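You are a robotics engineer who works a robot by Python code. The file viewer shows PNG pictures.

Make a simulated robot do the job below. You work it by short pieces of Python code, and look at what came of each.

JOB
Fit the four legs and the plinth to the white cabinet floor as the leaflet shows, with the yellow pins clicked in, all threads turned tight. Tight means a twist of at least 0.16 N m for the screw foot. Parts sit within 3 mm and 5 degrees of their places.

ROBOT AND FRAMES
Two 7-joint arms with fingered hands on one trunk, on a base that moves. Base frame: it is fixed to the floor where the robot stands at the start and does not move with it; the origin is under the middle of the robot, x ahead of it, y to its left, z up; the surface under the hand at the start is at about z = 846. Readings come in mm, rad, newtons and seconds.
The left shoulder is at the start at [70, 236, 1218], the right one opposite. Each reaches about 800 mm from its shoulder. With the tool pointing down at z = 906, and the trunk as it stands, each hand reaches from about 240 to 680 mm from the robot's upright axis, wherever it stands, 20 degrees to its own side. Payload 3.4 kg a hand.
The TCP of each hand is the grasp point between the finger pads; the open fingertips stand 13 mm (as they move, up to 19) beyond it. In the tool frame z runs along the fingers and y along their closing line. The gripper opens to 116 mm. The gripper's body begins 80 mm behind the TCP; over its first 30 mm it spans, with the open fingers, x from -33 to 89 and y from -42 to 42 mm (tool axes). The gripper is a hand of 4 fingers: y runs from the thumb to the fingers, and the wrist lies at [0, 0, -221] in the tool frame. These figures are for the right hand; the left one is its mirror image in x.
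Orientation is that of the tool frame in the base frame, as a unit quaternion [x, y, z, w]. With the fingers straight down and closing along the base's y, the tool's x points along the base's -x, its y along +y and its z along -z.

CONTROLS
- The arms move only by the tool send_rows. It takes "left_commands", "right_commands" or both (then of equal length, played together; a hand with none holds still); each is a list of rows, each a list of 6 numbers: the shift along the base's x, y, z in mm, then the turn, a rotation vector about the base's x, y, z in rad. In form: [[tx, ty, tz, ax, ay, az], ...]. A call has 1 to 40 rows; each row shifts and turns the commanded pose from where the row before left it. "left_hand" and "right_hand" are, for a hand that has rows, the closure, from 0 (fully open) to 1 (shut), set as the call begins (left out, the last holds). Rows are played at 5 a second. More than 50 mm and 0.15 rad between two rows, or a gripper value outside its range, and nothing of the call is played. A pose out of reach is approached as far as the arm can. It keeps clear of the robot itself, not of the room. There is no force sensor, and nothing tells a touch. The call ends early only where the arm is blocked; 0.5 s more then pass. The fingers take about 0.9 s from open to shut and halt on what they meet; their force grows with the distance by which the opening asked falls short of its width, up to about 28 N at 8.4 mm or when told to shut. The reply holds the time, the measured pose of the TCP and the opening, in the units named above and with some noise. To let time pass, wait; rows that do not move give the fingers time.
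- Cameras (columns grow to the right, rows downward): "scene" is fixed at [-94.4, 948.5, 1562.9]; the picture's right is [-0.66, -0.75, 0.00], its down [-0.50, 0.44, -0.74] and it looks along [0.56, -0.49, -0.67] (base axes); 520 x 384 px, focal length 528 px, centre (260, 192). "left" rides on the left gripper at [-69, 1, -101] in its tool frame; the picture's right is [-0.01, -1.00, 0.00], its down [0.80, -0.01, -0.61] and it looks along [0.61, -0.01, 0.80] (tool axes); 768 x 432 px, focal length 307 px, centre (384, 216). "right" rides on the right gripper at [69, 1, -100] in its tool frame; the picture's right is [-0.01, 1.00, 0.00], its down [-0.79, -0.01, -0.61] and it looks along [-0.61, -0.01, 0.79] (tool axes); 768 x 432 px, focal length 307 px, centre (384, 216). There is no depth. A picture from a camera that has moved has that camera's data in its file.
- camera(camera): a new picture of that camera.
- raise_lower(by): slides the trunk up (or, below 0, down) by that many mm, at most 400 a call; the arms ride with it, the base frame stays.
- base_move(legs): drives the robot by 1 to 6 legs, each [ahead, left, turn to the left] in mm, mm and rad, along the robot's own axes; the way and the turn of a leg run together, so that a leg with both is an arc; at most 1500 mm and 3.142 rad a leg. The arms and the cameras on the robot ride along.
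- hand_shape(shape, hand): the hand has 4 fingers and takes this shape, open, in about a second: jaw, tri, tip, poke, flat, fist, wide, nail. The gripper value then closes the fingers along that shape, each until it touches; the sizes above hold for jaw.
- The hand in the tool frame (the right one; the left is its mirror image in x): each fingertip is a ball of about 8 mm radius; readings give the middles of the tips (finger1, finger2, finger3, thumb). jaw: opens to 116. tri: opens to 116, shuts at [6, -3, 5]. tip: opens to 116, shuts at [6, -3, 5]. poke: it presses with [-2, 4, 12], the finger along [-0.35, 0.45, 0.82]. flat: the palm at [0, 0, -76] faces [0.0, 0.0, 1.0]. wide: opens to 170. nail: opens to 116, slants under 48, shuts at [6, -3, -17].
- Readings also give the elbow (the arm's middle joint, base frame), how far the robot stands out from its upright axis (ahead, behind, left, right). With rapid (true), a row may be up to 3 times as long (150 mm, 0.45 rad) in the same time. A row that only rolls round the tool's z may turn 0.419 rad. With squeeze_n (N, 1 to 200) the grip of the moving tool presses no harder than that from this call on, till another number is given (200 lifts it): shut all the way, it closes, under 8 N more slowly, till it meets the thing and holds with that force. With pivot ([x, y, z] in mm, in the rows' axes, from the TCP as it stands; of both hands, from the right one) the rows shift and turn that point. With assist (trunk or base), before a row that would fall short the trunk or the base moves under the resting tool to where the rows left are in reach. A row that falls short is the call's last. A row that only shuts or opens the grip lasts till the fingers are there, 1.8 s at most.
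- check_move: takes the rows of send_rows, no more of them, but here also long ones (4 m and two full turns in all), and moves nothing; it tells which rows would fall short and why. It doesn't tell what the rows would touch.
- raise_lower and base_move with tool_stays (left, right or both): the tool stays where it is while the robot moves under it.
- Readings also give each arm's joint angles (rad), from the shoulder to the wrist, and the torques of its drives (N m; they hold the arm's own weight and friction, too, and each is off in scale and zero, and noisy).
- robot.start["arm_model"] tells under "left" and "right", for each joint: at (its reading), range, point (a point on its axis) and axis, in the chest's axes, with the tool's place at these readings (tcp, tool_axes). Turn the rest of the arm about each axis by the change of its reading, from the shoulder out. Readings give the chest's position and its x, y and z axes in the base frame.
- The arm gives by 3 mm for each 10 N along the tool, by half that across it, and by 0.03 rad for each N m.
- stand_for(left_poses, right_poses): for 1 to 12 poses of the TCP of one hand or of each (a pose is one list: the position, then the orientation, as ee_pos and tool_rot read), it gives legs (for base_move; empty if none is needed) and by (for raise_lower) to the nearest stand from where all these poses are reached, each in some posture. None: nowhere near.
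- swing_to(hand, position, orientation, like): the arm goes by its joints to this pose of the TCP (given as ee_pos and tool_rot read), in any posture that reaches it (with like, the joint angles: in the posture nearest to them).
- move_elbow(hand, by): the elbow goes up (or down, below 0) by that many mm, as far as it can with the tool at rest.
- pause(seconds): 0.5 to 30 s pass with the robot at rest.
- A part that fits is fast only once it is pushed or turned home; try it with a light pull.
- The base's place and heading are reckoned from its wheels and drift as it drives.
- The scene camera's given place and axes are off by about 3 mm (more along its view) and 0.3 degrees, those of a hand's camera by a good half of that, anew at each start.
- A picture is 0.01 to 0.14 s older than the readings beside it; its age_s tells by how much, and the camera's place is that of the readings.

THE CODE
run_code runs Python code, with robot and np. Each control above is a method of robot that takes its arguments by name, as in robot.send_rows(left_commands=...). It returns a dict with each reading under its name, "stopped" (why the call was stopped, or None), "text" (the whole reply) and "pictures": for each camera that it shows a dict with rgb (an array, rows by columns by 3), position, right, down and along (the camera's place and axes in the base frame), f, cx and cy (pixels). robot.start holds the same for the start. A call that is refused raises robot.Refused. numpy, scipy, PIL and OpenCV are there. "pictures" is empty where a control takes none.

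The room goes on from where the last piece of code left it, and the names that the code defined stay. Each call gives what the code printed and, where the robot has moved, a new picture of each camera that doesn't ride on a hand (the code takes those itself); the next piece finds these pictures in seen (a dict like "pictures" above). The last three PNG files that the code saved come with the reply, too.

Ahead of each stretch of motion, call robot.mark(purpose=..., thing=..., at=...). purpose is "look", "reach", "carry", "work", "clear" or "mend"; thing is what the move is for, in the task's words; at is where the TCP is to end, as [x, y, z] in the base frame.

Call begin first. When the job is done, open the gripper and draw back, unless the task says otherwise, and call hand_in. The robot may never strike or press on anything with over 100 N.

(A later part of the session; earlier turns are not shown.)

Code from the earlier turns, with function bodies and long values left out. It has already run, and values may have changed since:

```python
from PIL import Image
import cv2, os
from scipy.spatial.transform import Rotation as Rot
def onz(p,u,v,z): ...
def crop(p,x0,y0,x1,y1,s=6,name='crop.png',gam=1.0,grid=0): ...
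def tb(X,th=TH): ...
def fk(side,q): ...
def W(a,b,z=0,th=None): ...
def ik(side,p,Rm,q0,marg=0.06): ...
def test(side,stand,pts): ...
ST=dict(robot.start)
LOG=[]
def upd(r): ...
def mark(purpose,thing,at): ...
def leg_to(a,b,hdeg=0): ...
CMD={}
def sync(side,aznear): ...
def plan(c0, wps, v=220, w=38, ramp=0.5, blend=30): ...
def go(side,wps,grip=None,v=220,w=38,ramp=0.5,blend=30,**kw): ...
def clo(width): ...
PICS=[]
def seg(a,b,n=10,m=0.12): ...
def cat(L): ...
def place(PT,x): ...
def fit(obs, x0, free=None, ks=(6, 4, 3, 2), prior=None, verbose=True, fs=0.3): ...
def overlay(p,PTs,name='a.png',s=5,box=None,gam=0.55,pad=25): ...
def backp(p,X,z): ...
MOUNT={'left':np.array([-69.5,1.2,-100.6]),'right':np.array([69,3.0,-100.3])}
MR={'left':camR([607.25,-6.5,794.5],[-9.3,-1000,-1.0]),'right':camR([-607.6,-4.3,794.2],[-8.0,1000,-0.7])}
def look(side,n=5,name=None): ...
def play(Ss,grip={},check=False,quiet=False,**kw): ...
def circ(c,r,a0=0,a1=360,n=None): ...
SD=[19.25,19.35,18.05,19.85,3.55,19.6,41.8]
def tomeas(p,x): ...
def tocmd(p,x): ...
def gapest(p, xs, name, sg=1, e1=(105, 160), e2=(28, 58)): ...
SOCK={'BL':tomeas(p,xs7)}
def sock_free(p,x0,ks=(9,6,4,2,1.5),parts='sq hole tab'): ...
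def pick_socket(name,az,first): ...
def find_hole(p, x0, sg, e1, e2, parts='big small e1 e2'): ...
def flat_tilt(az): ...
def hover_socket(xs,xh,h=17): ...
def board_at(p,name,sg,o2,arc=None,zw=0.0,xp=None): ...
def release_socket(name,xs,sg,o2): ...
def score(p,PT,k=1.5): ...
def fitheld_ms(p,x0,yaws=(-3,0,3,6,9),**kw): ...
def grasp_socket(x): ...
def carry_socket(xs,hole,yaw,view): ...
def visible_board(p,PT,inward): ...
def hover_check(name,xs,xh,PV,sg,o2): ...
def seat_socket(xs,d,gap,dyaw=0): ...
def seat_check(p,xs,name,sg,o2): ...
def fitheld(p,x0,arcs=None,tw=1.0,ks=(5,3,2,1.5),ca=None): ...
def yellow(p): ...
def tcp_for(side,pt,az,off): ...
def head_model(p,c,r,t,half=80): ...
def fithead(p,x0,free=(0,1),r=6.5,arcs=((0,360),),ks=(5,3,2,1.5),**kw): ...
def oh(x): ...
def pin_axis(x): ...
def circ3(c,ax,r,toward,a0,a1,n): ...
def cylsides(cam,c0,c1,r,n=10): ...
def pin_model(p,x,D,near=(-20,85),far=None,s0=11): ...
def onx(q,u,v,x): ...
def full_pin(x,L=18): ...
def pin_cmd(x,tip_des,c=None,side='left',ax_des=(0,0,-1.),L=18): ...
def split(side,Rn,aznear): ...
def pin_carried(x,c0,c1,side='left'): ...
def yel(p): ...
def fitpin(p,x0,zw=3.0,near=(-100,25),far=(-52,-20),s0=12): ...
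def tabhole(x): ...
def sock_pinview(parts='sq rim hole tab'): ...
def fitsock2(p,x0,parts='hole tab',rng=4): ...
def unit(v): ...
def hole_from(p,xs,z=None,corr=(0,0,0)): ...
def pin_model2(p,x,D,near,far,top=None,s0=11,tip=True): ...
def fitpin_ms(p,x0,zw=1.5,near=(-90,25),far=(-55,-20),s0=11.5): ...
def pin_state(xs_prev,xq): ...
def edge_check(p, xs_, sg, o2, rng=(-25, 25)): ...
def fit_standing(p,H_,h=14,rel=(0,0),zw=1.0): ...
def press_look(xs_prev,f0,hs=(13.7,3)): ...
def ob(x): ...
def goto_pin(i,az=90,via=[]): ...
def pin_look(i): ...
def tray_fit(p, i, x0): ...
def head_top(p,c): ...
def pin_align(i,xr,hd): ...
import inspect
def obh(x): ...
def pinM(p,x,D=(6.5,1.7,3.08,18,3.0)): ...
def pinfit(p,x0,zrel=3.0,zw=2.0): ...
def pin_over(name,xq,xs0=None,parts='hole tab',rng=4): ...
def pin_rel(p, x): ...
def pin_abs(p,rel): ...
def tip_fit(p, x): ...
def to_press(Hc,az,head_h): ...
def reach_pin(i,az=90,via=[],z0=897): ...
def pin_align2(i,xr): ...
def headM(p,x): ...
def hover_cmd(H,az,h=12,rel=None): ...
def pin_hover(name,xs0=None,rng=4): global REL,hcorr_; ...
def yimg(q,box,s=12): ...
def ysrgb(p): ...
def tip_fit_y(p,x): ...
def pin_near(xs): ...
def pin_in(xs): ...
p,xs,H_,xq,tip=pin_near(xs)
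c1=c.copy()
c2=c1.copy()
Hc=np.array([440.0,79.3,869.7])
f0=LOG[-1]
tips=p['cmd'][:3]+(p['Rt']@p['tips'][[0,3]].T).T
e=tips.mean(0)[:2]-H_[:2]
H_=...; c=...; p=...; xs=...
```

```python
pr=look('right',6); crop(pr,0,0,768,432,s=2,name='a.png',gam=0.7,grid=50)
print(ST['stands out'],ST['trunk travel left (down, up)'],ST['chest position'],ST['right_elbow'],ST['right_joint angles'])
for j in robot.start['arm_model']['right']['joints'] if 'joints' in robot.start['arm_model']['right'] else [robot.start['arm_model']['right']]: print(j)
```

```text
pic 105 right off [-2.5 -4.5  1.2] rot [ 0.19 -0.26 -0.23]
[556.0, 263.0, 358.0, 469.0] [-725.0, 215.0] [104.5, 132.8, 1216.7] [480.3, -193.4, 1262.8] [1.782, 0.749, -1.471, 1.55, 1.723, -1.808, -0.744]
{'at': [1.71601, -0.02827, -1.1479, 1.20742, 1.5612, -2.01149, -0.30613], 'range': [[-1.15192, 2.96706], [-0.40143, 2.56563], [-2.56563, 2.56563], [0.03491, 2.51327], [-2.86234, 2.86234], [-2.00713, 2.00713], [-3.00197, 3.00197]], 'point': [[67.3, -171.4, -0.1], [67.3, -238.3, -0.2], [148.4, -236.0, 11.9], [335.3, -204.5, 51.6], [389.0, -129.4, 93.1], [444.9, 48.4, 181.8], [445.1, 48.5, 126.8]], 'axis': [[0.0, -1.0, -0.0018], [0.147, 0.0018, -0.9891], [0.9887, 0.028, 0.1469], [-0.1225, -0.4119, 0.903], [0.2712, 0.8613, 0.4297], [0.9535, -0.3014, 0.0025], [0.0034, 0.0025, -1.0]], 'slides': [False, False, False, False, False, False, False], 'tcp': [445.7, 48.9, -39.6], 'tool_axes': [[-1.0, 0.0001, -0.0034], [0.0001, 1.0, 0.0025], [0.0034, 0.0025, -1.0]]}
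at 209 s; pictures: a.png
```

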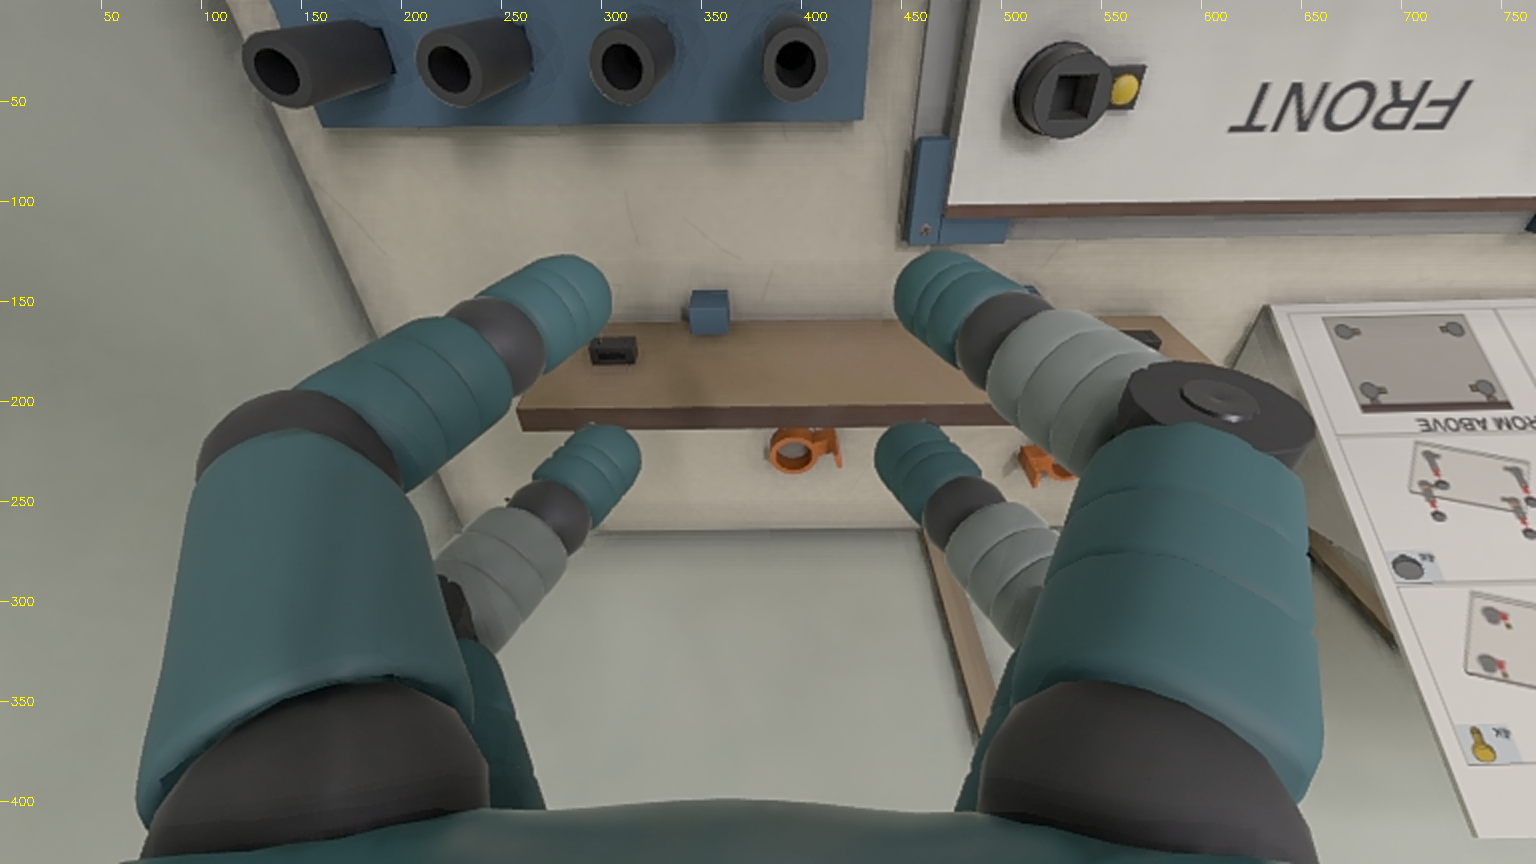

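```python
crop(pr,110,0,440,70,s=4,name='a.png',gam=0.55,grid=20)
for u,v in ((398,32),(311,33),(225,34),(139,35)):
    c0=onz(pr,u,v,929)
    x=fit(lambda x:[(pr,circ(x[:3],x[3]))],np.r_[c0,7.5],free=[0,1,3],ks=(3,2,1.5),verbose=False)
    y=fit(lambda x:[(pr,circ(x[:3],x[3],-120,60) )],np.r_[x[:3],13],free=[3],ks=(3,2,1.5),verbose=False)
    print(np.round(tomeas(pr,x),2),round(y[3],2))
print([ (i,q.get('name'),q.get('side'),np.round(q['cmd'][:4])) for i,q in enumerate(PICS[:40]) if 'cmd' in q])
```

```text
[602.99 -89.6  930.15   8.47] 13.26
[ 603.   -160.51  930.15    8.49] 13.58
[ 603.04 -231.5   930.15    8.5 ] 12.81
[ 603.   -302.5   930.15    8.5 ] 12.94
[(0, None, 'left', array([442., 524., 930., -70.])), (1, None, 'right', array([ 625., -115., 1120.,  180.])), (2, None, 'left', array([444., 527., 876., -70.])), (3, None, 'left', array([444., 527., 876., -70.])), (4, None, 'left', array([444., 527., 876., -70.])), (5, None, 'left', array([444., 527., 876., -70.])), (6, None, 'left', array([424., 383., 915., -78.])), (7, None, 'left', array([442., 358., 901., -80.])), (8, None, 'left', array([442., 360., 887., -80.])), (9, None, 'left', array([442., 360., 878., -79.])), (10, None, 'left', array([442., 360., 885., -79.])), (11, None, 'left', array([443., 360., 873., -79.])), (12, None, 'left', array([443., 360., 885., -79.])), (13, None, 'left', array([443., 360., 880., -79.])), (14, None, 'left', array([519., 527., 903., -72.])), (15, None, 'left', array([520., 525., 878., -72.])), (16, None, 'left', array([648., 381., 914., -76.])), (17, None, 'left', array([631., 359., 898., -76.])), (18, None, 'left', array([630., 358., 881., -76.])), (19, None, 'left', array([630., 358., 881., -76.])), (20, None, 'left', array([520., 617., 903., -72.])), (21, None, 'left', array([519.,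 617., 878., -72.])), (22, None, 'left', array([647.,  26., 914., 101.])), (23, None, 'left', array([628.,  50., 899., 100.])), (24, None, 'left', array([629.,  48., 881., 100.])), (25, None, 'left', array([629.,  48., 881., 100.])), (26, None, 'left', array([444., 617., 903., -70.])), (27, None, 'left', array([444., 616., 879., -70.])), (28, None, 'left', array([462.,  27., 914., 111.])), (29, None, 'left', array([441.,  49., 898., 108.])), (30, None, 'left', array([442.,  48., 882., 108.])), (31, None, 'left', array([442.,  48., 882., 108.])), (32, None, 'left', array([591., 498., 902.,  90.])), (33, None, 'left', array([591., 496., 882.,  90.])), (34, None, 'left', array([592., 483., 870.,  90.])), (35, None, 'left', array([592., 484., 868.,  90.])), (36, None, 'left', array([592., 484., 890.,  90.])), (37, None, 'left', array([592., 484., 879.,  90.])), (38, None, 'left', array([592., 484., 871.,  90.])), (39, None, 'left', array([592., 484., 895.,  90.]))]
at 209 s; pictures: a.png
```

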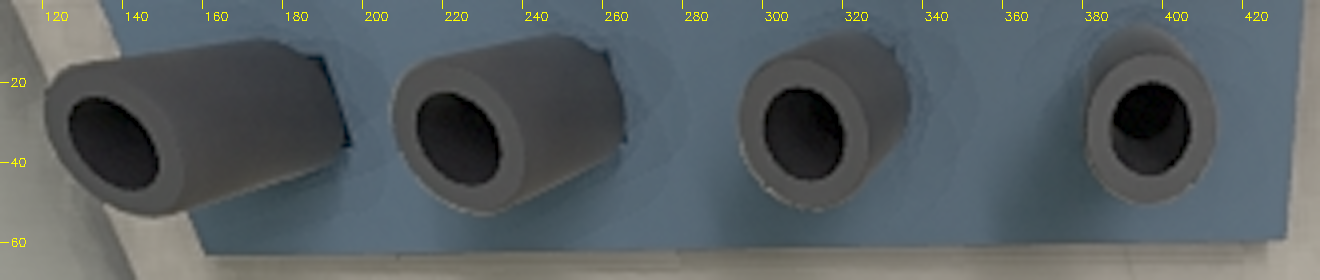

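```python
ps=look('scene',10); 
print([k for k in ps if k not in('rgb','f32')])
sc=[q for q in PICS if q.get('side')=='scene' or 'cmd' not in q]; print(len(sc))
im0=robot.start['pictures']['scene']['rgb']; 
Image.fromarray(cv2.resize(im0[20:150,300:450],None,fx=8,fy=8,interpolation=cv2.INTER_CUBIC)).save('a.png')
crop(PICS[1],0,0,768,432,s=2,name='b.png',gam=0.7,grid=50)
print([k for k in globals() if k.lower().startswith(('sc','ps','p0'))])
```

```text
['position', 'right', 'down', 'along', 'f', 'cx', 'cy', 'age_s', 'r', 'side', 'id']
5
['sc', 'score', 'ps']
at 209 s; pictures: a.png, b.png
```

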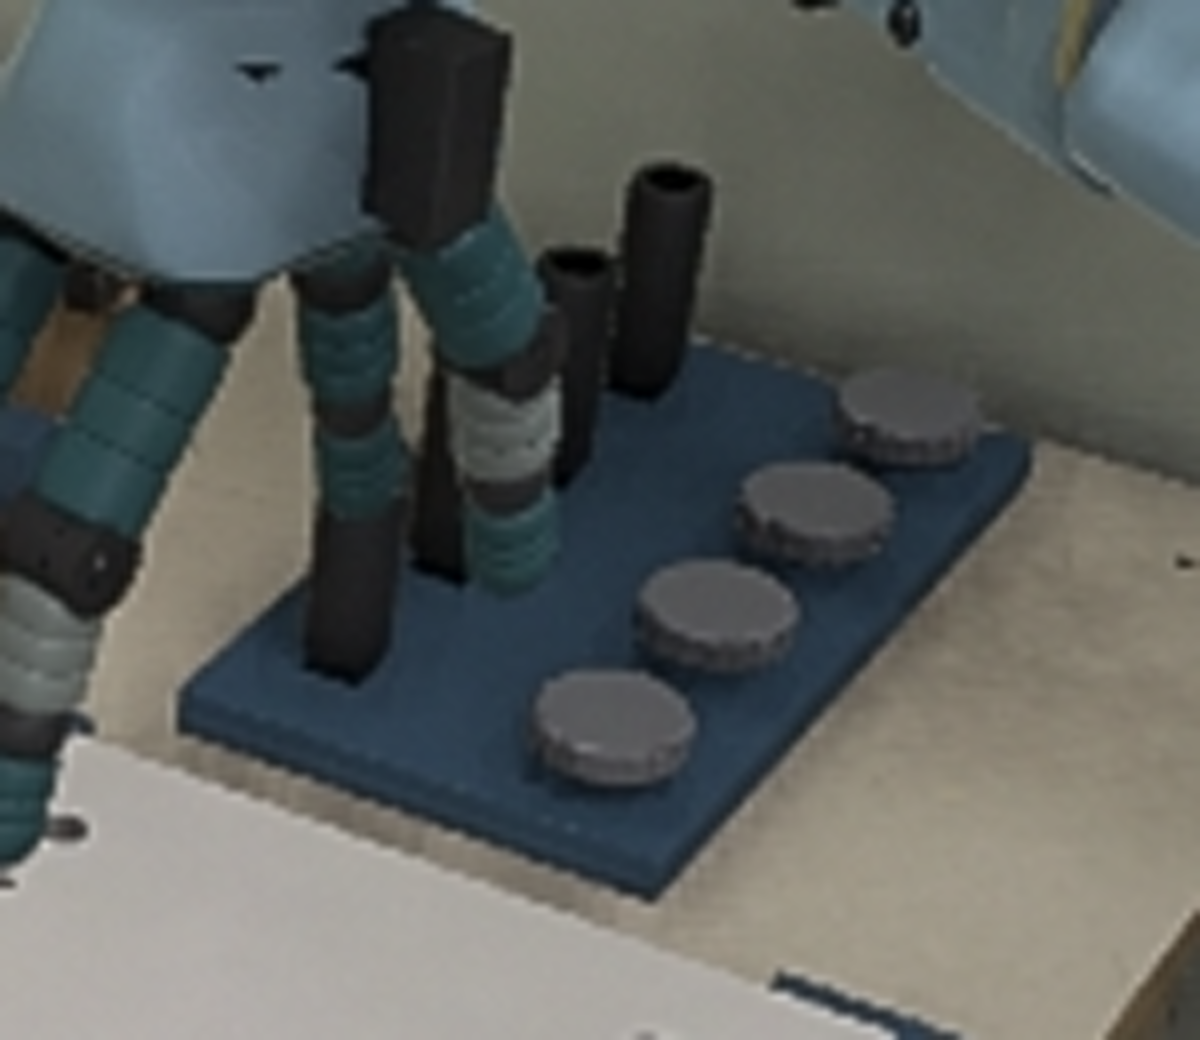

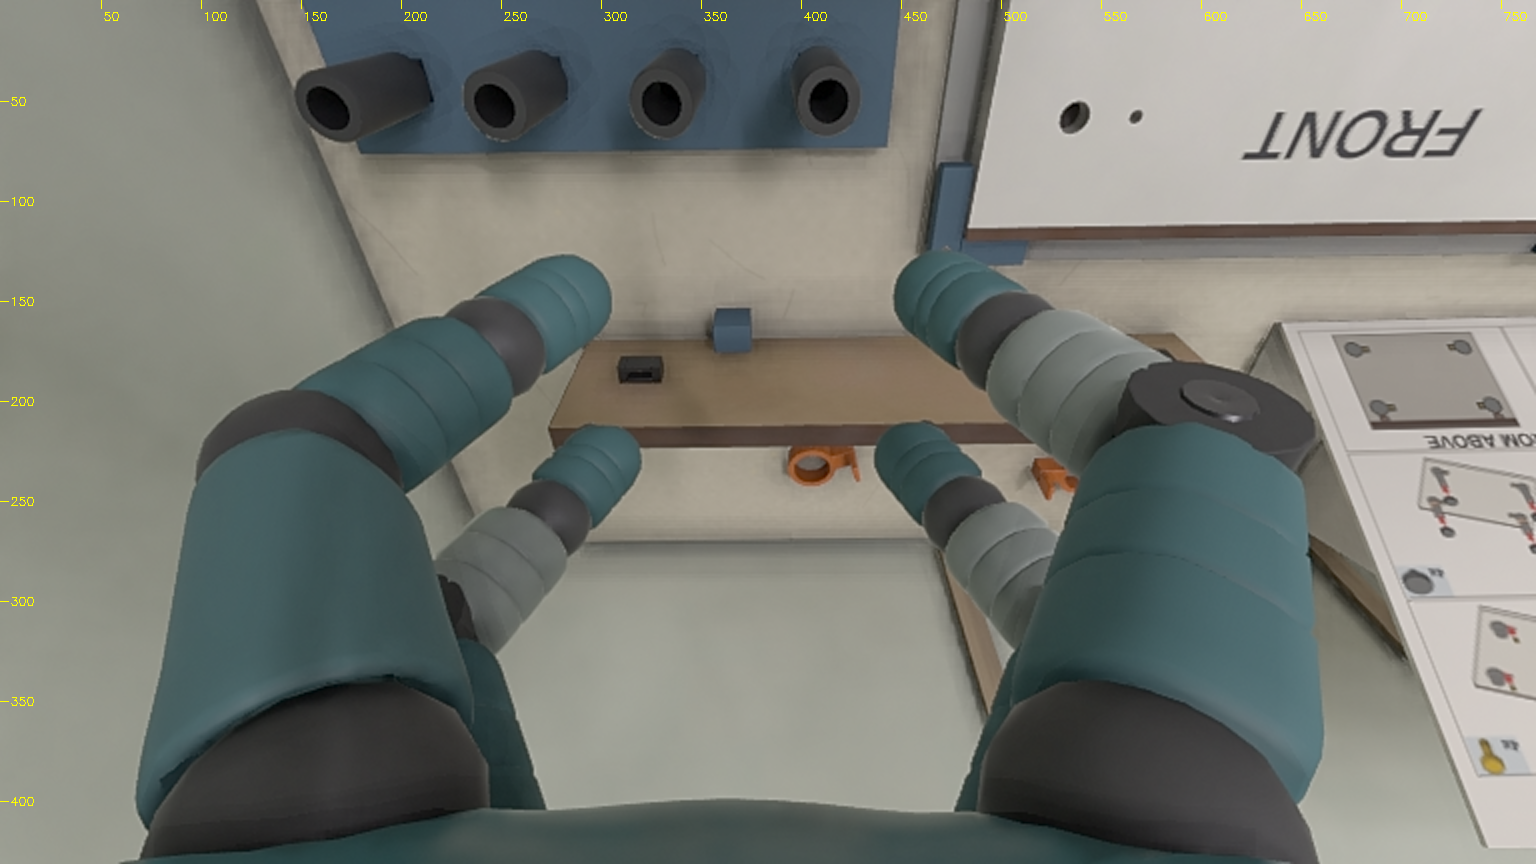

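```python
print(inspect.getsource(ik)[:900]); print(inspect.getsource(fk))
pts=[(604,-87,915),(604,-305,915),(604,-305,975),(514,-308,866),(514,-83,866),(442,47,940),(442,47,1020),(442,357,940),(442,357,1020),(626,357,940),(626,357,1020),(626,47,940),(773,-40,920),(773,-40,1030)]
for st in [(150,300,0,0),(150,300,0,40),(150,300,0,80),(130,280,0,0),(130,280,0,40),(150,260,0,0),(150,260,0,40),(130,260,0,40),(110,260,0,0)]:
    print(st,test('right',st,pts))
```

```text
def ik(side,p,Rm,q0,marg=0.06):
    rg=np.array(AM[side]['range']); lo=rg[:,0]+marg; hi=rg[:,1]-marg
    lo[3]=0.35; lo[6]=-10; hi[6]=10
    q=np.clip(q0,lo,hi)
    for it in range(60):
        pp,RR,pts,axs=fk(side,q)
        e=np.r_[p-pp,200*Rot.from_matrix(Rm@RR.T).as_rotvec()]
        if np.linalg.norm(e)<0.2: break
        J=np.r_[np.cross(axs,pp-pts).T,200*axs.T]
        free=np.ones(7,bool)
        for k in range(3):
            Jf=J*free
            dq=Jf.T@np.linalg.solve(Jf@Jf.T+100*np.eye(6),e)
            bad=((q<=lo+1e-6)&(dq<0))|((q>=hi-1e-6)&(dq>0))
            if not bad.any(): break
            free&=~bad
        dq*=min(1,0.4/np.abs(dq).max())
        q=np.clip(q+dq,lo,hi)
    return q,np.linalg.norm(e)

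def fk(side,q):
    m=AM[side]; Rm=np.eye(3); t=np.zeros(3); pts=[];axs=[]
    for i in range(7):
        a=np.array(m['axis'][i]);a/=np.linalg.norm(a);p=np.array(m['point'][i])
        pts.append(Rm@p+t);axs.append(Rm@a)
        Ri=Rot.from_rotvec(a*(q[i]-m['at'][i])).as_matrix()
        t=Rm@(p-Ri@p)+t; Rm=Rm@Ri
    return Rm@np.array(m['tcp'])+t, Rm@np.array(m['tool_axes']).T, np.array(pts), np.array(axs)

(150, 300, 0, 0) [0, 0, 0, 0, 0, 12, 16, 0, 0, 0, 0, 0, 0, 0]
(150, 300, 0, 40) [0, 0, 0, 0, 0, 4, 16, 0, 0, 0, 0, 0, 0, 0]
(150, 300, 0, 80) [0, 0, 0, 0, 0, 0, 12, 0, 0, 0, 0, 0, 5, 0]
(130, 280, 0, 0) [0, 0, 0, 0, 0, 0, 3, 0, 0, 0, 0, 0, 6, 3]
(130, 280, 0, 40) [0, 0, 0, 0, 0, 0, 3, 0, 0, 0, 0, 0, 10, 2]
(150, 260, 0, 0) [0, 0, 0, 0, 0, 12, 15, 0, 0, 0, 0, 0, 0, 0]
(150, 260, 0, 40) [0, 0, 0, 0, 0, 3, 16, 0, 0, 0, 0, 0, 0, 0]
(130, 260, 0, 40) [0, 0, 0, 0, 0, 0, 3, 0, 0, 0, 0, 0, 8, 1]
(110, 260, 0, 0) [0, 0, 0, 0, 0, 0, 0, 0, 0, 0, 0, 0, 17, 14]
at 209 s; pictures: none, as the robot has not moved
```

```python
c=CMD['left']; pk=[500,470,1070,90,0,0]
wps=[dict(c=[c[0],c[1],905,*c[3:]],v=110,r=20),dict(c=pk)]
S=plan(c,wps,v=220,w=41); r=play({'left':S},check=True)
if 'every row is in reach' in r['text']:
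    mark('clear','yellow pin',W(*pk[:3]))
    play({'left':S},{'left':clo(90)},squeeze_n=200)
    mark('reach','tube',W(604,-87,925))
    r=upd(robot.base_move(legs=[leg_to(120,280)])); print(r['stopped'],ST['robot x, y, heading'])
    sync('left',90); sync('right',180); print(CMD)
    pl=look('left',4); crop(pl,0,0,768,432,s=2,name='a.png',gam=0.8,grid=50)
    pr2=look('right',4); crop(pr2,0,0,768,432,s=2,name='b.png',gam=0.7,grid=50)
```

```text
26 rows: every row is in reach
left fingertips at the last pose, as now bent (base frame): [[362.0, 594.0, 1091.0], [372.0, 557.0, 1088.0], [382.0, 560.0, 1088.0], [372.0, 597.0, 1091.0]]
left cmd [ 500.  470. 1070.   90.    0.    0.] meas-cmd [ 1.7  0.2 -0. ] rot [-0.09 -0.07 -0.03] grip 89.7 t 215.9
   q [1.272, 1.548, -1.014, 2.122, -1.44, 1.791, 0.592] tau [6.54, 2.58, 5.38, -0.45, 0.1, 0.08, 0.04]
None [47.7, 302.0, 0.243]
{'left': array([ 488.539,  651.978, 1070.4  ,   90.954,    0.071,   -0.09 ]), 'right': array([ 629.451,   79.586, 1121.2  ,  180.136,    0.214,   -0.141])}
pic 107 left off [ 0.6 -0.3  0.2] rot [ 0.06  0.09 -0.02]
pic 108 right off [-0.6 -0.7 -0.2] rot [ 0.02 -0.03  0.  ]
at 218 s; pictures: scene, a.png, b.png
```

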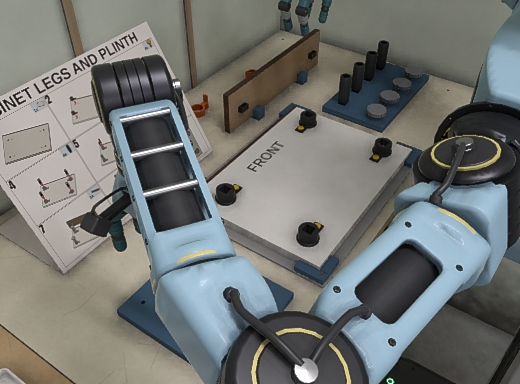

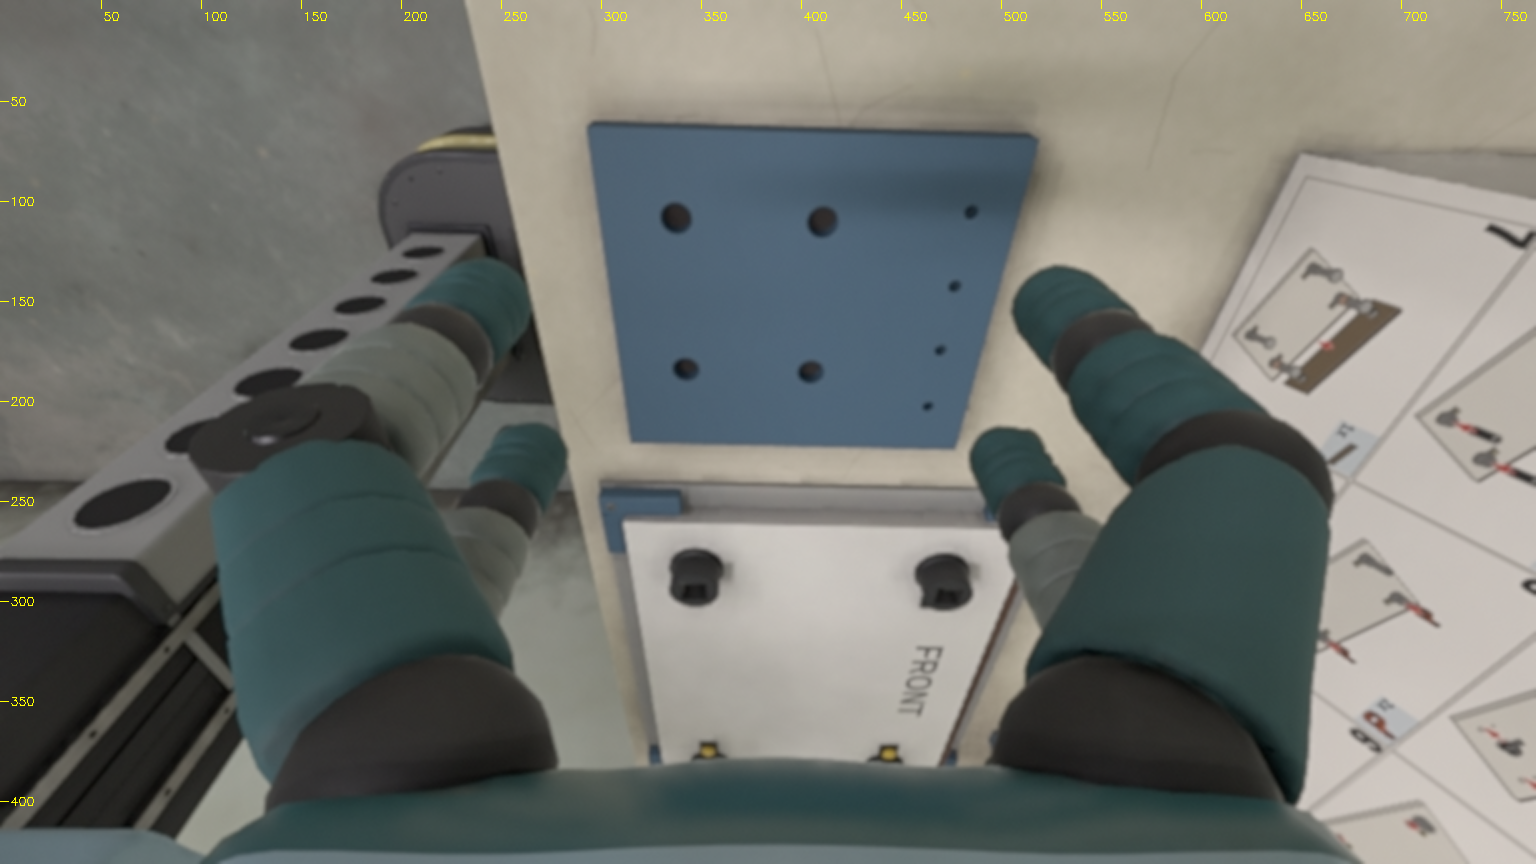

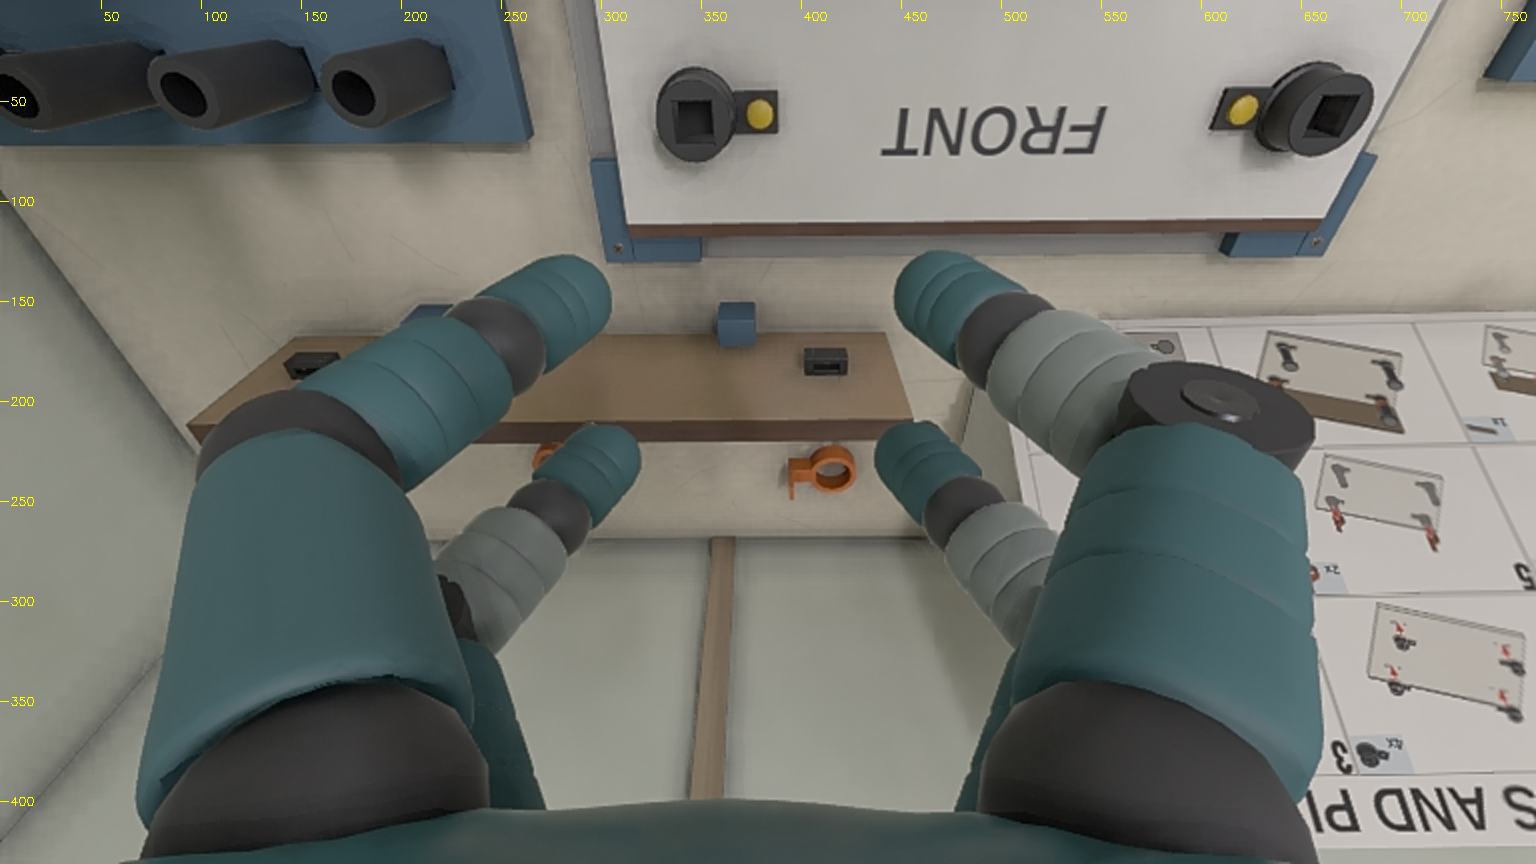

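```python
def sock_top(p,x0,zw=1.0,ks=(7,5,3,2,1.5),arc=(0,360)):
    sx,sy,r1=SD[:3]; a,b=sx/2,sy/2
    M=cat([seg([a,b,0],[-a,b,0]),seg([-a,-b,0],[a,-b,0]),seg([a,-b,0],[a,b,0]),seg([-a,b,0],[-a,-b,0]),circ([0,0,0],r1,*arc)])
    x=fit(lambda x:[(p,place(M,x))],x0[:4],ks=ks,prior=lambda x:np.array([zw*(x[2]-x0[2])])); return x,place(M,x)
o=[]
for q,nm in ((pr,'FR'),(pr2,'FR'),(pr2,'FL')):
    x,PT=sock_top(q,tocmd(q,SOCK[nm][:4]),zw=10); print(nm,tomeas(q,x)-SOCK[nm][:4]); o.append(PT)
overlay(pr2,o[1:],'a.png',s=4,pad=15)
d1=tomeas(pr,sock_top(pr,tocmd(pr,SOCK['FR'][:4]),zw=10)[0])-SOCK['FR'][:4]; d2=tomeas(pr2,sock_top(pr2,tocmd(pr2,SOCK['FR'][:4]),zw=10)[0])-SOCK['FR'][:4]
def shifted(q,d):
    q2=dict(q); q2['position']=q['position']+q['off']-d[:3]; return q2
A_,B_=shifted(pr,d1),shifted(pr2,d2)
for b0 in (-88,-161):
    def ob(x): return [(q,circ(x[:3],x[3])) for q in (A_,B_)]
    best=None
    for z0 in (910,920,930):
        c0=backp(A_,np.array([603,b0-1.5,930.])-d1[:3],z0)
        x=fit(ob,np.r_[c0,8.6],ks=(6,4,2,1.5),verbose=False); s=sum(score(q,PT) for q,PT in ob(x))
        if best is None or s>best[0]: best=(s,x)
    print(best)
    x=best[1]; y=fit(lambda y:[(q,circ(x[:3],y[0],-80,80)) for q in (A_,B_)],[14.0],ks=(2,1.5))
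```

```text
fit [625.69  50.66 888.05  90.36] n 101 med 0.252 in 0.83 sd [0.08 0.09 0.04 0.86]
FR [-3.29  -1.507  0.002  0.496]
fit [623.6   46.57 889.41  90.13] n 101 med 0.391 in 0.81 sd [0.14 0.19 0.06 1.5 ]
FR [-3.456 -1.809  0.004  0.269]
fit [622.87 359.78 889.17 -94.64] n 99 med 0.283 in 0.83 sd [0.12 0.12 0.04 1.53]
FL [-5.31   3.172  0.004 -4.007]
fit [625.69  50.66 888.05  90.36] n 101 med 0.252 in 0.83 sd [0.08 0.09 0.04 0.86]
fit [623.6   46.57 889.41  90.13] n 101 med 0.391 in 0.81 sd [0.14 0.19 0.06 1.5 ]
(np.float64(2.0), array([606.278, -88.144, 931.589,   8.45 ]))
fit [13.06] n 52 med 0.227 in 0.81 sd [0.07]
(np.float64(2.0), array([ 606.308, -158.662,  931.802,    8.462]))
fit [12.95] n 52 med 0.27 in 0.73 sd [0.09]
at 218 s; pictures: a.png
```

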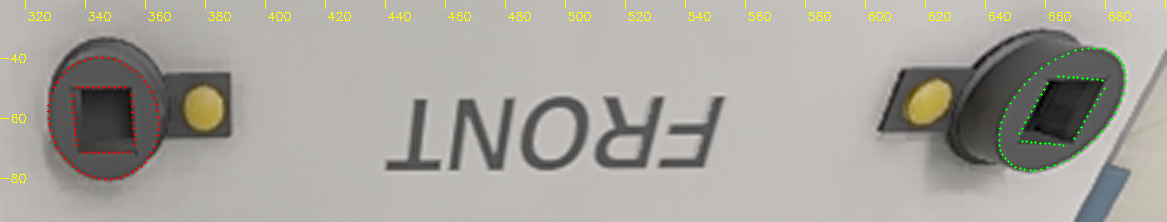

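```python
last=None
for i,s in enumerate(LOG[:47]):
    f=np.array(s['left_fingertips'])
    if last is None or np.abs(f-last).max()>1.2: print(i,round(s['clock'],1),s['left_grip_width'],f.tolist())
    last=f
print(MOUNT, MR)
```

```text
0 2.5 115.7 [[-19.1, 65.6, 4.8], [19.3, 66.2, 5.3], [19.0, -65.5, 5.6], [-19.4, -65.7, 4.5]]
1 6.2 49.7 [[-19.4, 32.3, 3.9], [19.0, 32.9, 4.6], [19.1, -33.4, 5.1], [-19.0, -32.9, 5.2]]
3 9.9 12.0 [[-18.1, 10.4, 2.9], [19.3, 15.1, 3.7], [19.3, -13.0, 4.4], [-19.5, -5.8, 0.4]]
4 11.2 34.1 [[-18.9, 26.1, 5.4], [18.9, 25.2, 5.7], [19.1, -25.0, 4.4], [-19.1, -24.3, 5.0]]
5 12.7 15.3 [[-18.8, 15.4, 4.3], [18.5, 14.3, 4.0], [18.8, -15.7, 3.6], [-18.9, -14.7, 3.5]]
6 14.9 15.0 [[-18.8, 15.4, 4.3], [18.5, 14.3, 4.0], [18.6, -13.9, 4.1], [-19.0, -13.0, 4.2]]
7 16.8 15.0 [[-18.8, 14.0, 3.1], [18.5, 14.3, 4.0], [18.7, -15.5, 3.4], [-18.0, -14.5, 4.3]]
8 18.9 15.4 [[-18.8, 14.0, 3.1], [18.5, 14.3, 4.0], [19.2, -13.6, 4.0], [-18.0, -14.5, 4.3]]
11 23.9 18.1 [[-18.9, 13.3, 3.5], [18.5, 14.3, 4.0], [19.2, -14.0, 2.7], [-19.4, -12.4, 3.1]]
14 27.4 46.0 [[-18.6, 31.5, 5.0], [19.1, 31.4, 4.3], [19.1, -30.0, 5.2], [-19.0, -30.7, 5.1]]
17 33.3 14.6 [[-19.2, 13.2, 4.1], [19.3, 15.6, 5.0], [18.8, -15.3, 3.6], [-18.4, -12.3, 2.1]]
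18 35.6 13.8 [[-19.2, 12.8, 2.4], [19.1, 14.9, 4.9], [18.8, -15.3, 3.6], [-19.3, -11.3, 3.4]]
21 40.0 46.8 [[-18.9, 30.5, 4.6], [19.0, 32.3, 4.7], [18.9, -31.3, 4.3], [-19.2, -31.5, 4.7]]
24 45.9 15.0 [[-18.6, 15.5, 4.3], [19.0, 15.6, 4.8], [18.9, -11.6, 3.6], [-19.5, -13.1, 4.4]]
28 58.5 46.2 [[-19.3, 31.8, 5.0], [18.6, 31.6, 4.9], [18.4, -30.4, 4.9], [-19.2, -30.5, 5.1]]
31 68.0 11.3 [[-19.5, 11.9, 3.0], [19.1, 18.3, 3.3], [19.4, -16.5, 4.4], [-19.4, -4.8, 3.5]]
32 74.6 11.1 [[-18.9, 8.6, 1.5], [18.5, 16.5, 2.2], [19.4, -16.5, 4.4], [-20.2, -5.4, 2.1]]
35 78.7 47.4 [[-19.8, 31.9, 5.0], [18.6, 31.5, 4.9], [18.4, -31.5, 5.2], [-19.0, -32.0, 5.1]]
36 82.4 46.8 [[-19.8, 31.9, 5.0], [18.6, 31.5, 4.9], [19.1, -30.6, 3.8], [-18.1, -32.7, 3.9]]
37 83.3 115.8 [[-19.1, 65.3, 4.5], [18.4, 65.7, 5.5], [18.9, -64.3, 4.7], [-19.0, -64.6, 4.4]]
38 87.1 32.0 [[-19.0, 23.8, 4.9], [18.4, 23.7, 4.8], [18.8, -23.9, 4.7], [-19.1, -23.6, 4.9]]
41 90.3 23.7 [[-19.1, 14.6, 5.8], [19.6, 12.8, 4.9], [18.4, -23.2, 4.3], [-19.1, -23.6, 4.9]]
42 92.2 0.0 [[-18.7, 3.7, 4.8], [19.2, 4.3, 5.1], [19.2, -10.5, 3.9], [-18.8, -9.9, 5.7]]
43 94.2 22.7 [[-19.7, 19.5, 4.2], [19.3, 17.4, 4.7], [18.6, -18.6, 5.2], [-18.9, -19.5, 4.4]]
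45 96.8 6.7 [[-19.7, 11.6, 4.3], [19.1, 6.0, 4.1], [18.9, -6.0, 4.2], [-19.0, -11.1, 4.7]]
46 98.7 0.0 [[-19.4, 6.5, 4.1], [18.5, 6.8, 5.1], [19.0, -5.5, 5.4], [-19.3, -5.1, 3.3]]
{'left': array([ -69.5,    1.2, -100.6]), 'right': array([  69. ,    3. , -100.3])} {'left': array([[-0.009,  0.794,  0.607],
       [-1.   , -0.007, -0.006],
       [-0.001, -0.607,  0.794]]), 'right': array([[-0.008, -0.794, -0.608],
       [ 1.   , -0.007, -0.004],
       [-0.001, -0.608,  0.794]])}
at 218 s; pictures: none, as the robot has not moved
```

```python
T=np.mean([np.array(s['right_fingertips']) for s in LOG[-60:]],0); print(T, len(set(str(s['right_fingertips']) for s in LOG[-60:])))
def toolpic(p,side,d=(0,0,0)):
    q=dict(p); q['position']=MOUNT[side]+np.array(d); q['right'],q['down'],q['along']=MR[side].T; return q
def ball_arc(q,c,r,u0,a0,a1,n=16):
    v=c-q['position']; D=np.linalg.norm(v); v/=D; cc=c-v*r*r/D; rr=r*np.sqrt(1-r*r/D/D)
    return circ3(cc,v,rr,np.array(u0,float),a0,a1,n)
tn=np.array([[19,33,4.7],[-19,33,4.7],[-19,-33,4.7],[19,-33,4.7]])
def ob(x):
    q=toolpic(pr2,'right',x[:3]); L=[]
    for t in tn:
        c=t+[0,np.sign(t[1])*x[4],0]
        L.append(ball_arc(q,c,x[3],[0,-np.sign(t[1])*0.8,0.6],-55,55))
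    return [(q,cat(L))]
x=fit(ob,[0,0,0,8,0],ks=(6,4,2,1.5),prior=lambda x:np.array([x[4]*2.0]))
q,PT=ob(x)[0]; overlay(q,[PT],'a.png',s=6,pad=25)
```

```text
[[ 18.6  33.4   4.1]
 [-18.9  32.6   3.8]
 [-18.9 -33.1   5. ]
 [ 19.6 -33.1   4.1]] 1
fit [-1.85  0.08  2.26  7.97  0.49] n 63 med 0.255 in 0.95 sd [0.32 0.04 0.59 0.23 0.26]
at 218 s; pictures: a.png
```

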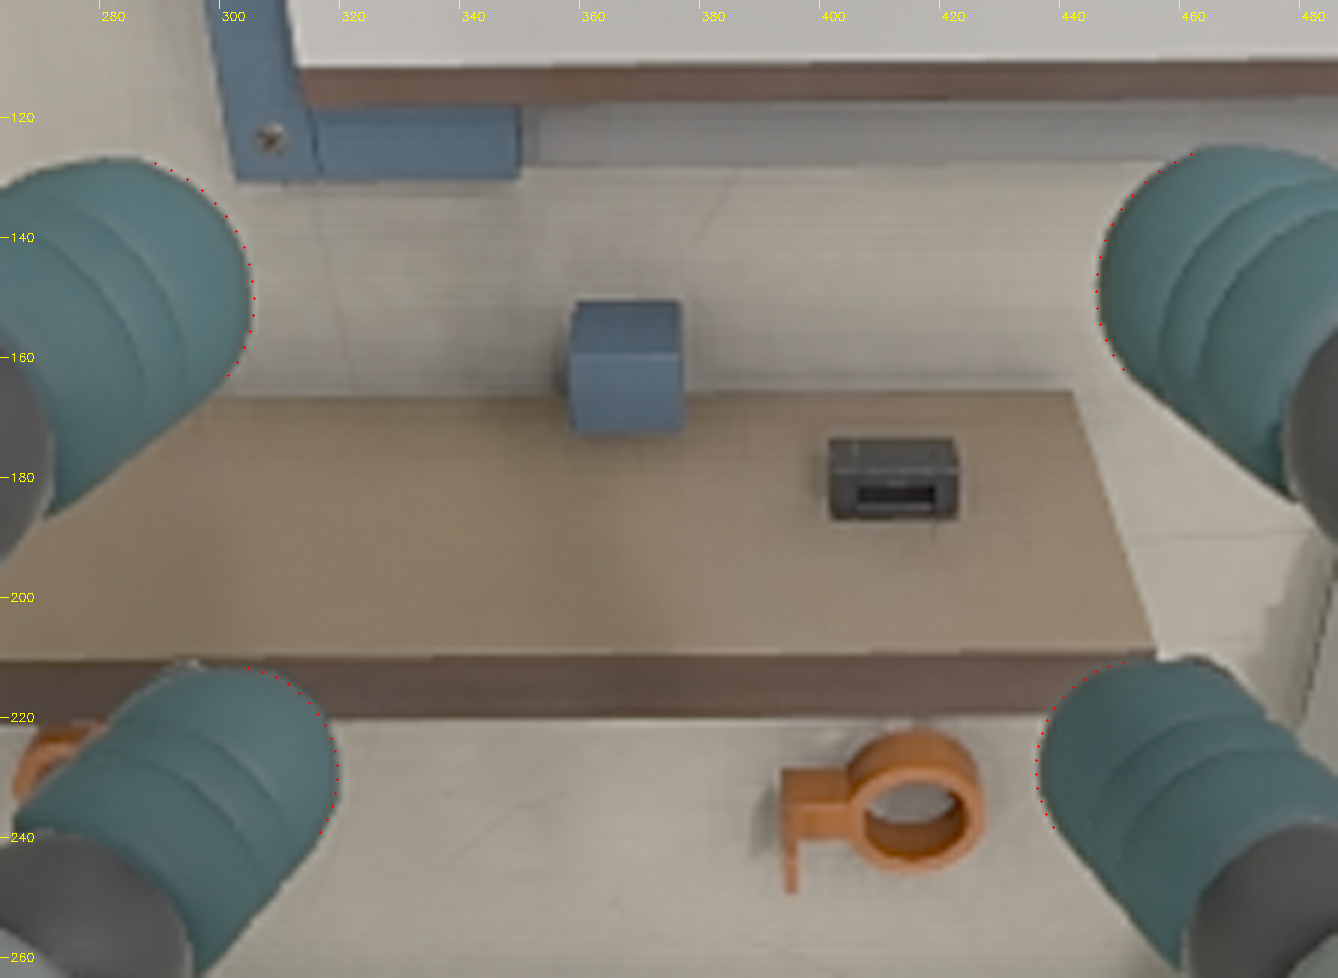

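```python
MOUNT0R=MOUNT['right'].copy(); MOUNT['right']=MOUNT0R+[-1.85,0.08,2.26]
def rebase(p):
    s=p['side']
    if 'raw' not in p: p['raw']={k:p[k].copy() for k in ['position','right','down','along']}
    Rc=np.stack([p['raw'][k] for k in ['right','down','along']],1)@MR[s].T
    Rt=Rot.from_matrix([Rc,p['meas'][1]]).mean().as_matrix(); p['Rt']=Rt
    p['right'],p['down'],p['along']=(Rt@MR[s]).T
    p['position']=p['cmd'][:3]+Rt@MOUNT[s]
    G=np.array([69.,1,-100]) if s=='right' else MOUNT[s]
    p['off']=0.5*(p['meas'][0]+p['raw']['position']-Rt@G)-p['cmd'][:3]
    return p
for q in (pr,pr2): rebase(q)
for q,nm in ((pr2,'FR'),(pr2,'FL')):
    x,PT=sock_top(q,tocmd(q,SOCK[nm][:4]),zw=0.1); print(nm,tomeas(q,x))
PINCH=np.array([19.,0,4.7])
TUBES=[np.array([604.5,-89-70.6*i,929.5]) for i in range(4)]
c=CMD['right']; t=tcp_for('right',TUBES[0]+[0,0,20],90,PINCH); print(t)
wps=[dict(c=[t[0],t[1]+8,t[2]+35,90,0,0],r=30),dict(c=[*t,90,0,0],v=90)]
S=plan(c,wps,v=220,w=41); r=play({'right':S},check=True)
if 'every row is in reach' in r['text']:
    mark('reach','tube',W(*(t-[0,0,30])))
    play({'right':S},{'right':clo(44)},squeeze_n=6)
    p=look('right',4,'a.png'); print(tb(np.array(ST['right_elbow'])))
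```

```text
fit [623.81  47.69 896.23  90.72] n 101 med 0.171 in 0.9 sd [0.15 0.1  0.75 0.65]
FR [623.187  47.982 896.183  90.721]
fit [624.32 357.18 890.15 -90.12] n 101 med 0.143 in 0.89 sd [0.11 0.56 0.66 0.6 ]
FL [623.694 357.465 890.104 -90.118]
[ 604.5 -108.   954.2]
15 rows: every row is in reach
right fingertips at the last pose, as now bent (base frame): [[639.0, 69.0, 950.0], [648.0, 32.0, 950.0], [584.0, 16.0, 950.0], [575.0, 53.0, 950.0]]
right cmd [ 604.5 -108.   954.2   90.     0.     0. ] meas-cmd [-1.   1.2  0.3] rot [-0.18 -0.14  0.06] grip 43.1 t 222.2
   q [1.456, 1.22, -1.562, 1.621, 1.522, -1.473, 0.407] tau [11.63, 0.87, 7.4, 0.52, 0.03, 0.03, 0.02]
pic 109 right off [-1.5  0.8  0.8] rot [-0.17 -0.14  0.03]
[ 313.992 -200.209 1206.5  ]
at 222 s; pictures: scene, a.png
```

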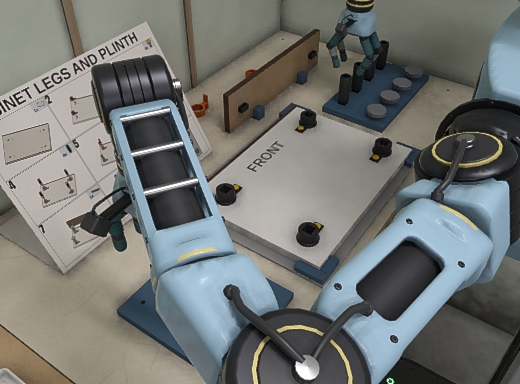

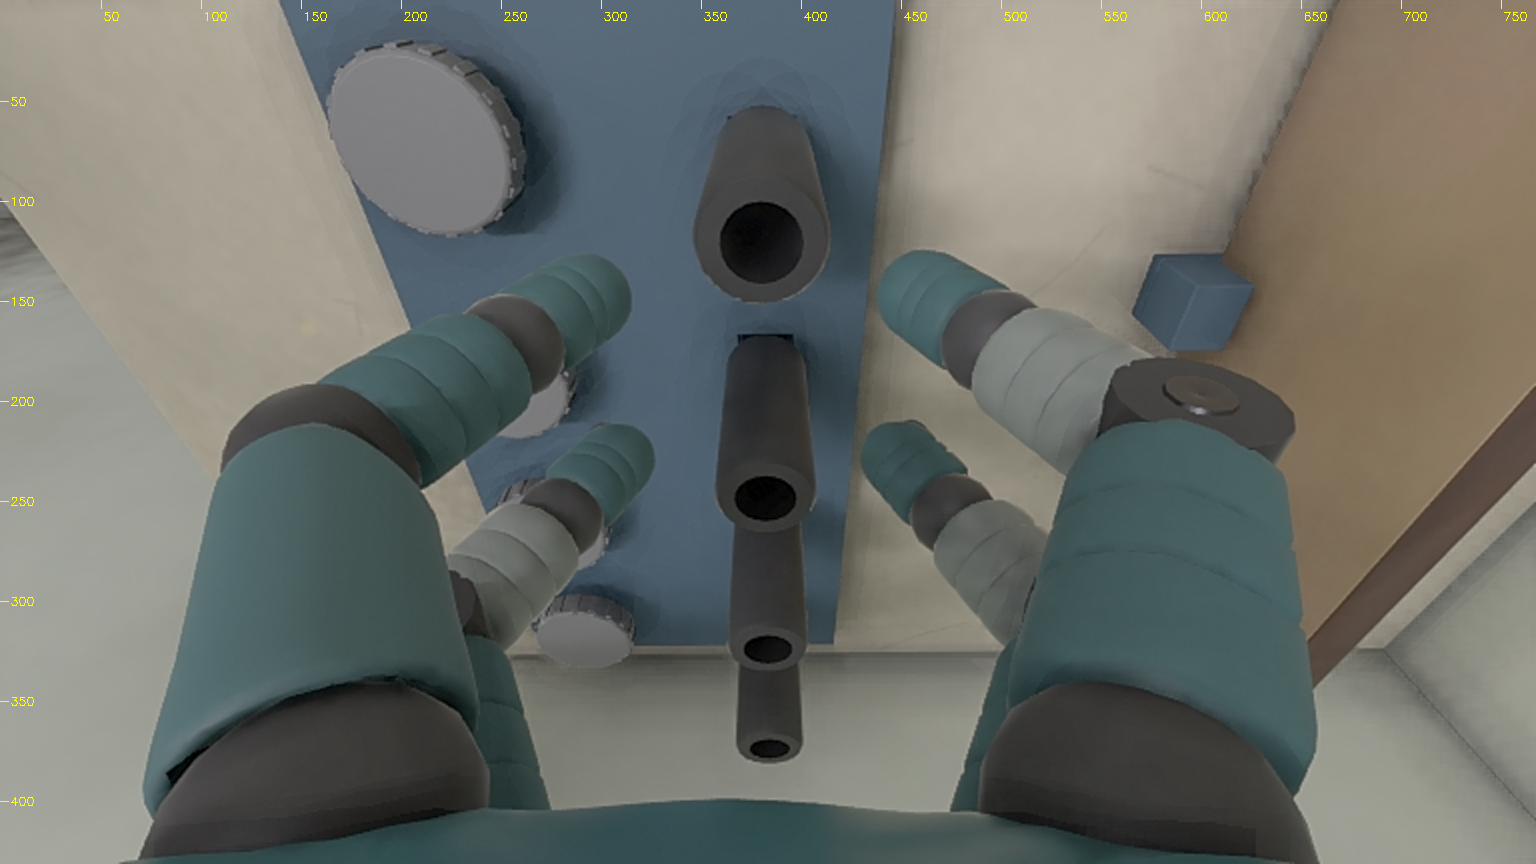

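```python
def ob(x): return [(p,cat([circ([x[0]+x[5]*i,x[1]-x[3]*i,x[2]],x[4]) for i in range(4)]))]
x=fit(ob,[*onz(p,380.5,121,929),70.5,8.45,0],ks=(8,5,3,2,1.5),free=[0,1,2,4,5])
TR_=x[4]
y=fit(lambda y:[(p,circ(x[:3],y[0],190,350))],[13.5],ks=(3,2,1.5))
def tubeM(q,x,R=13.5,r=8.45,s1=70):
    ax=pin_axis(x); c=np.array(x[:3]); v=q['position']-c
    return cat([circ3(c,ax,r,v,0,350,36),circ3(c,ax,R,-v,-80,80,18)]+cylsides(q['position'],c+ax*8,c+ax*s1,R,14))
z=fit(lambda z:[(p,tubeM(p,z[:5],z[5],TR_))],[*x[:3],0,0,y[0]],free=[0,1,3,4,5],ks=(3,2,1.5))
overlay(p,[ob(x)[0][1],tubeM(p,z[:5],z[5],TR_)],'a.png',s=4,pad=30)
crop(p,335,40,430,200,s=8,name='b.png',gam=0.5,grid=10)
for u,v in((368.5,167),(396,167)): print(onz(p,u,v,855))
print(p['cmd'][:3]+p['Rt']@PINCH)
```

```text
fit [606.06 -85.83 931.56  70.5    8.43   0.11] n 235 med 0.088 in 1.0 sd [0.01 0.02 0.02 0.01 0.01]
fit [12.87] n 26 med 0.256 in 0.81 sd [0.07]
fit [606.05 -85.76 931.56   2.54  -0.38  13.19] n 82 med 0.251 in 0.84 sd [0.05 0.05 0.36 0.11 0.07]
[ 596.309 -147.976  855.   ]
[ 616.15 -148.16  855.  ]
[604.503 -89.014 949.444]
at 222 s; pictures: a.png, b.png
```

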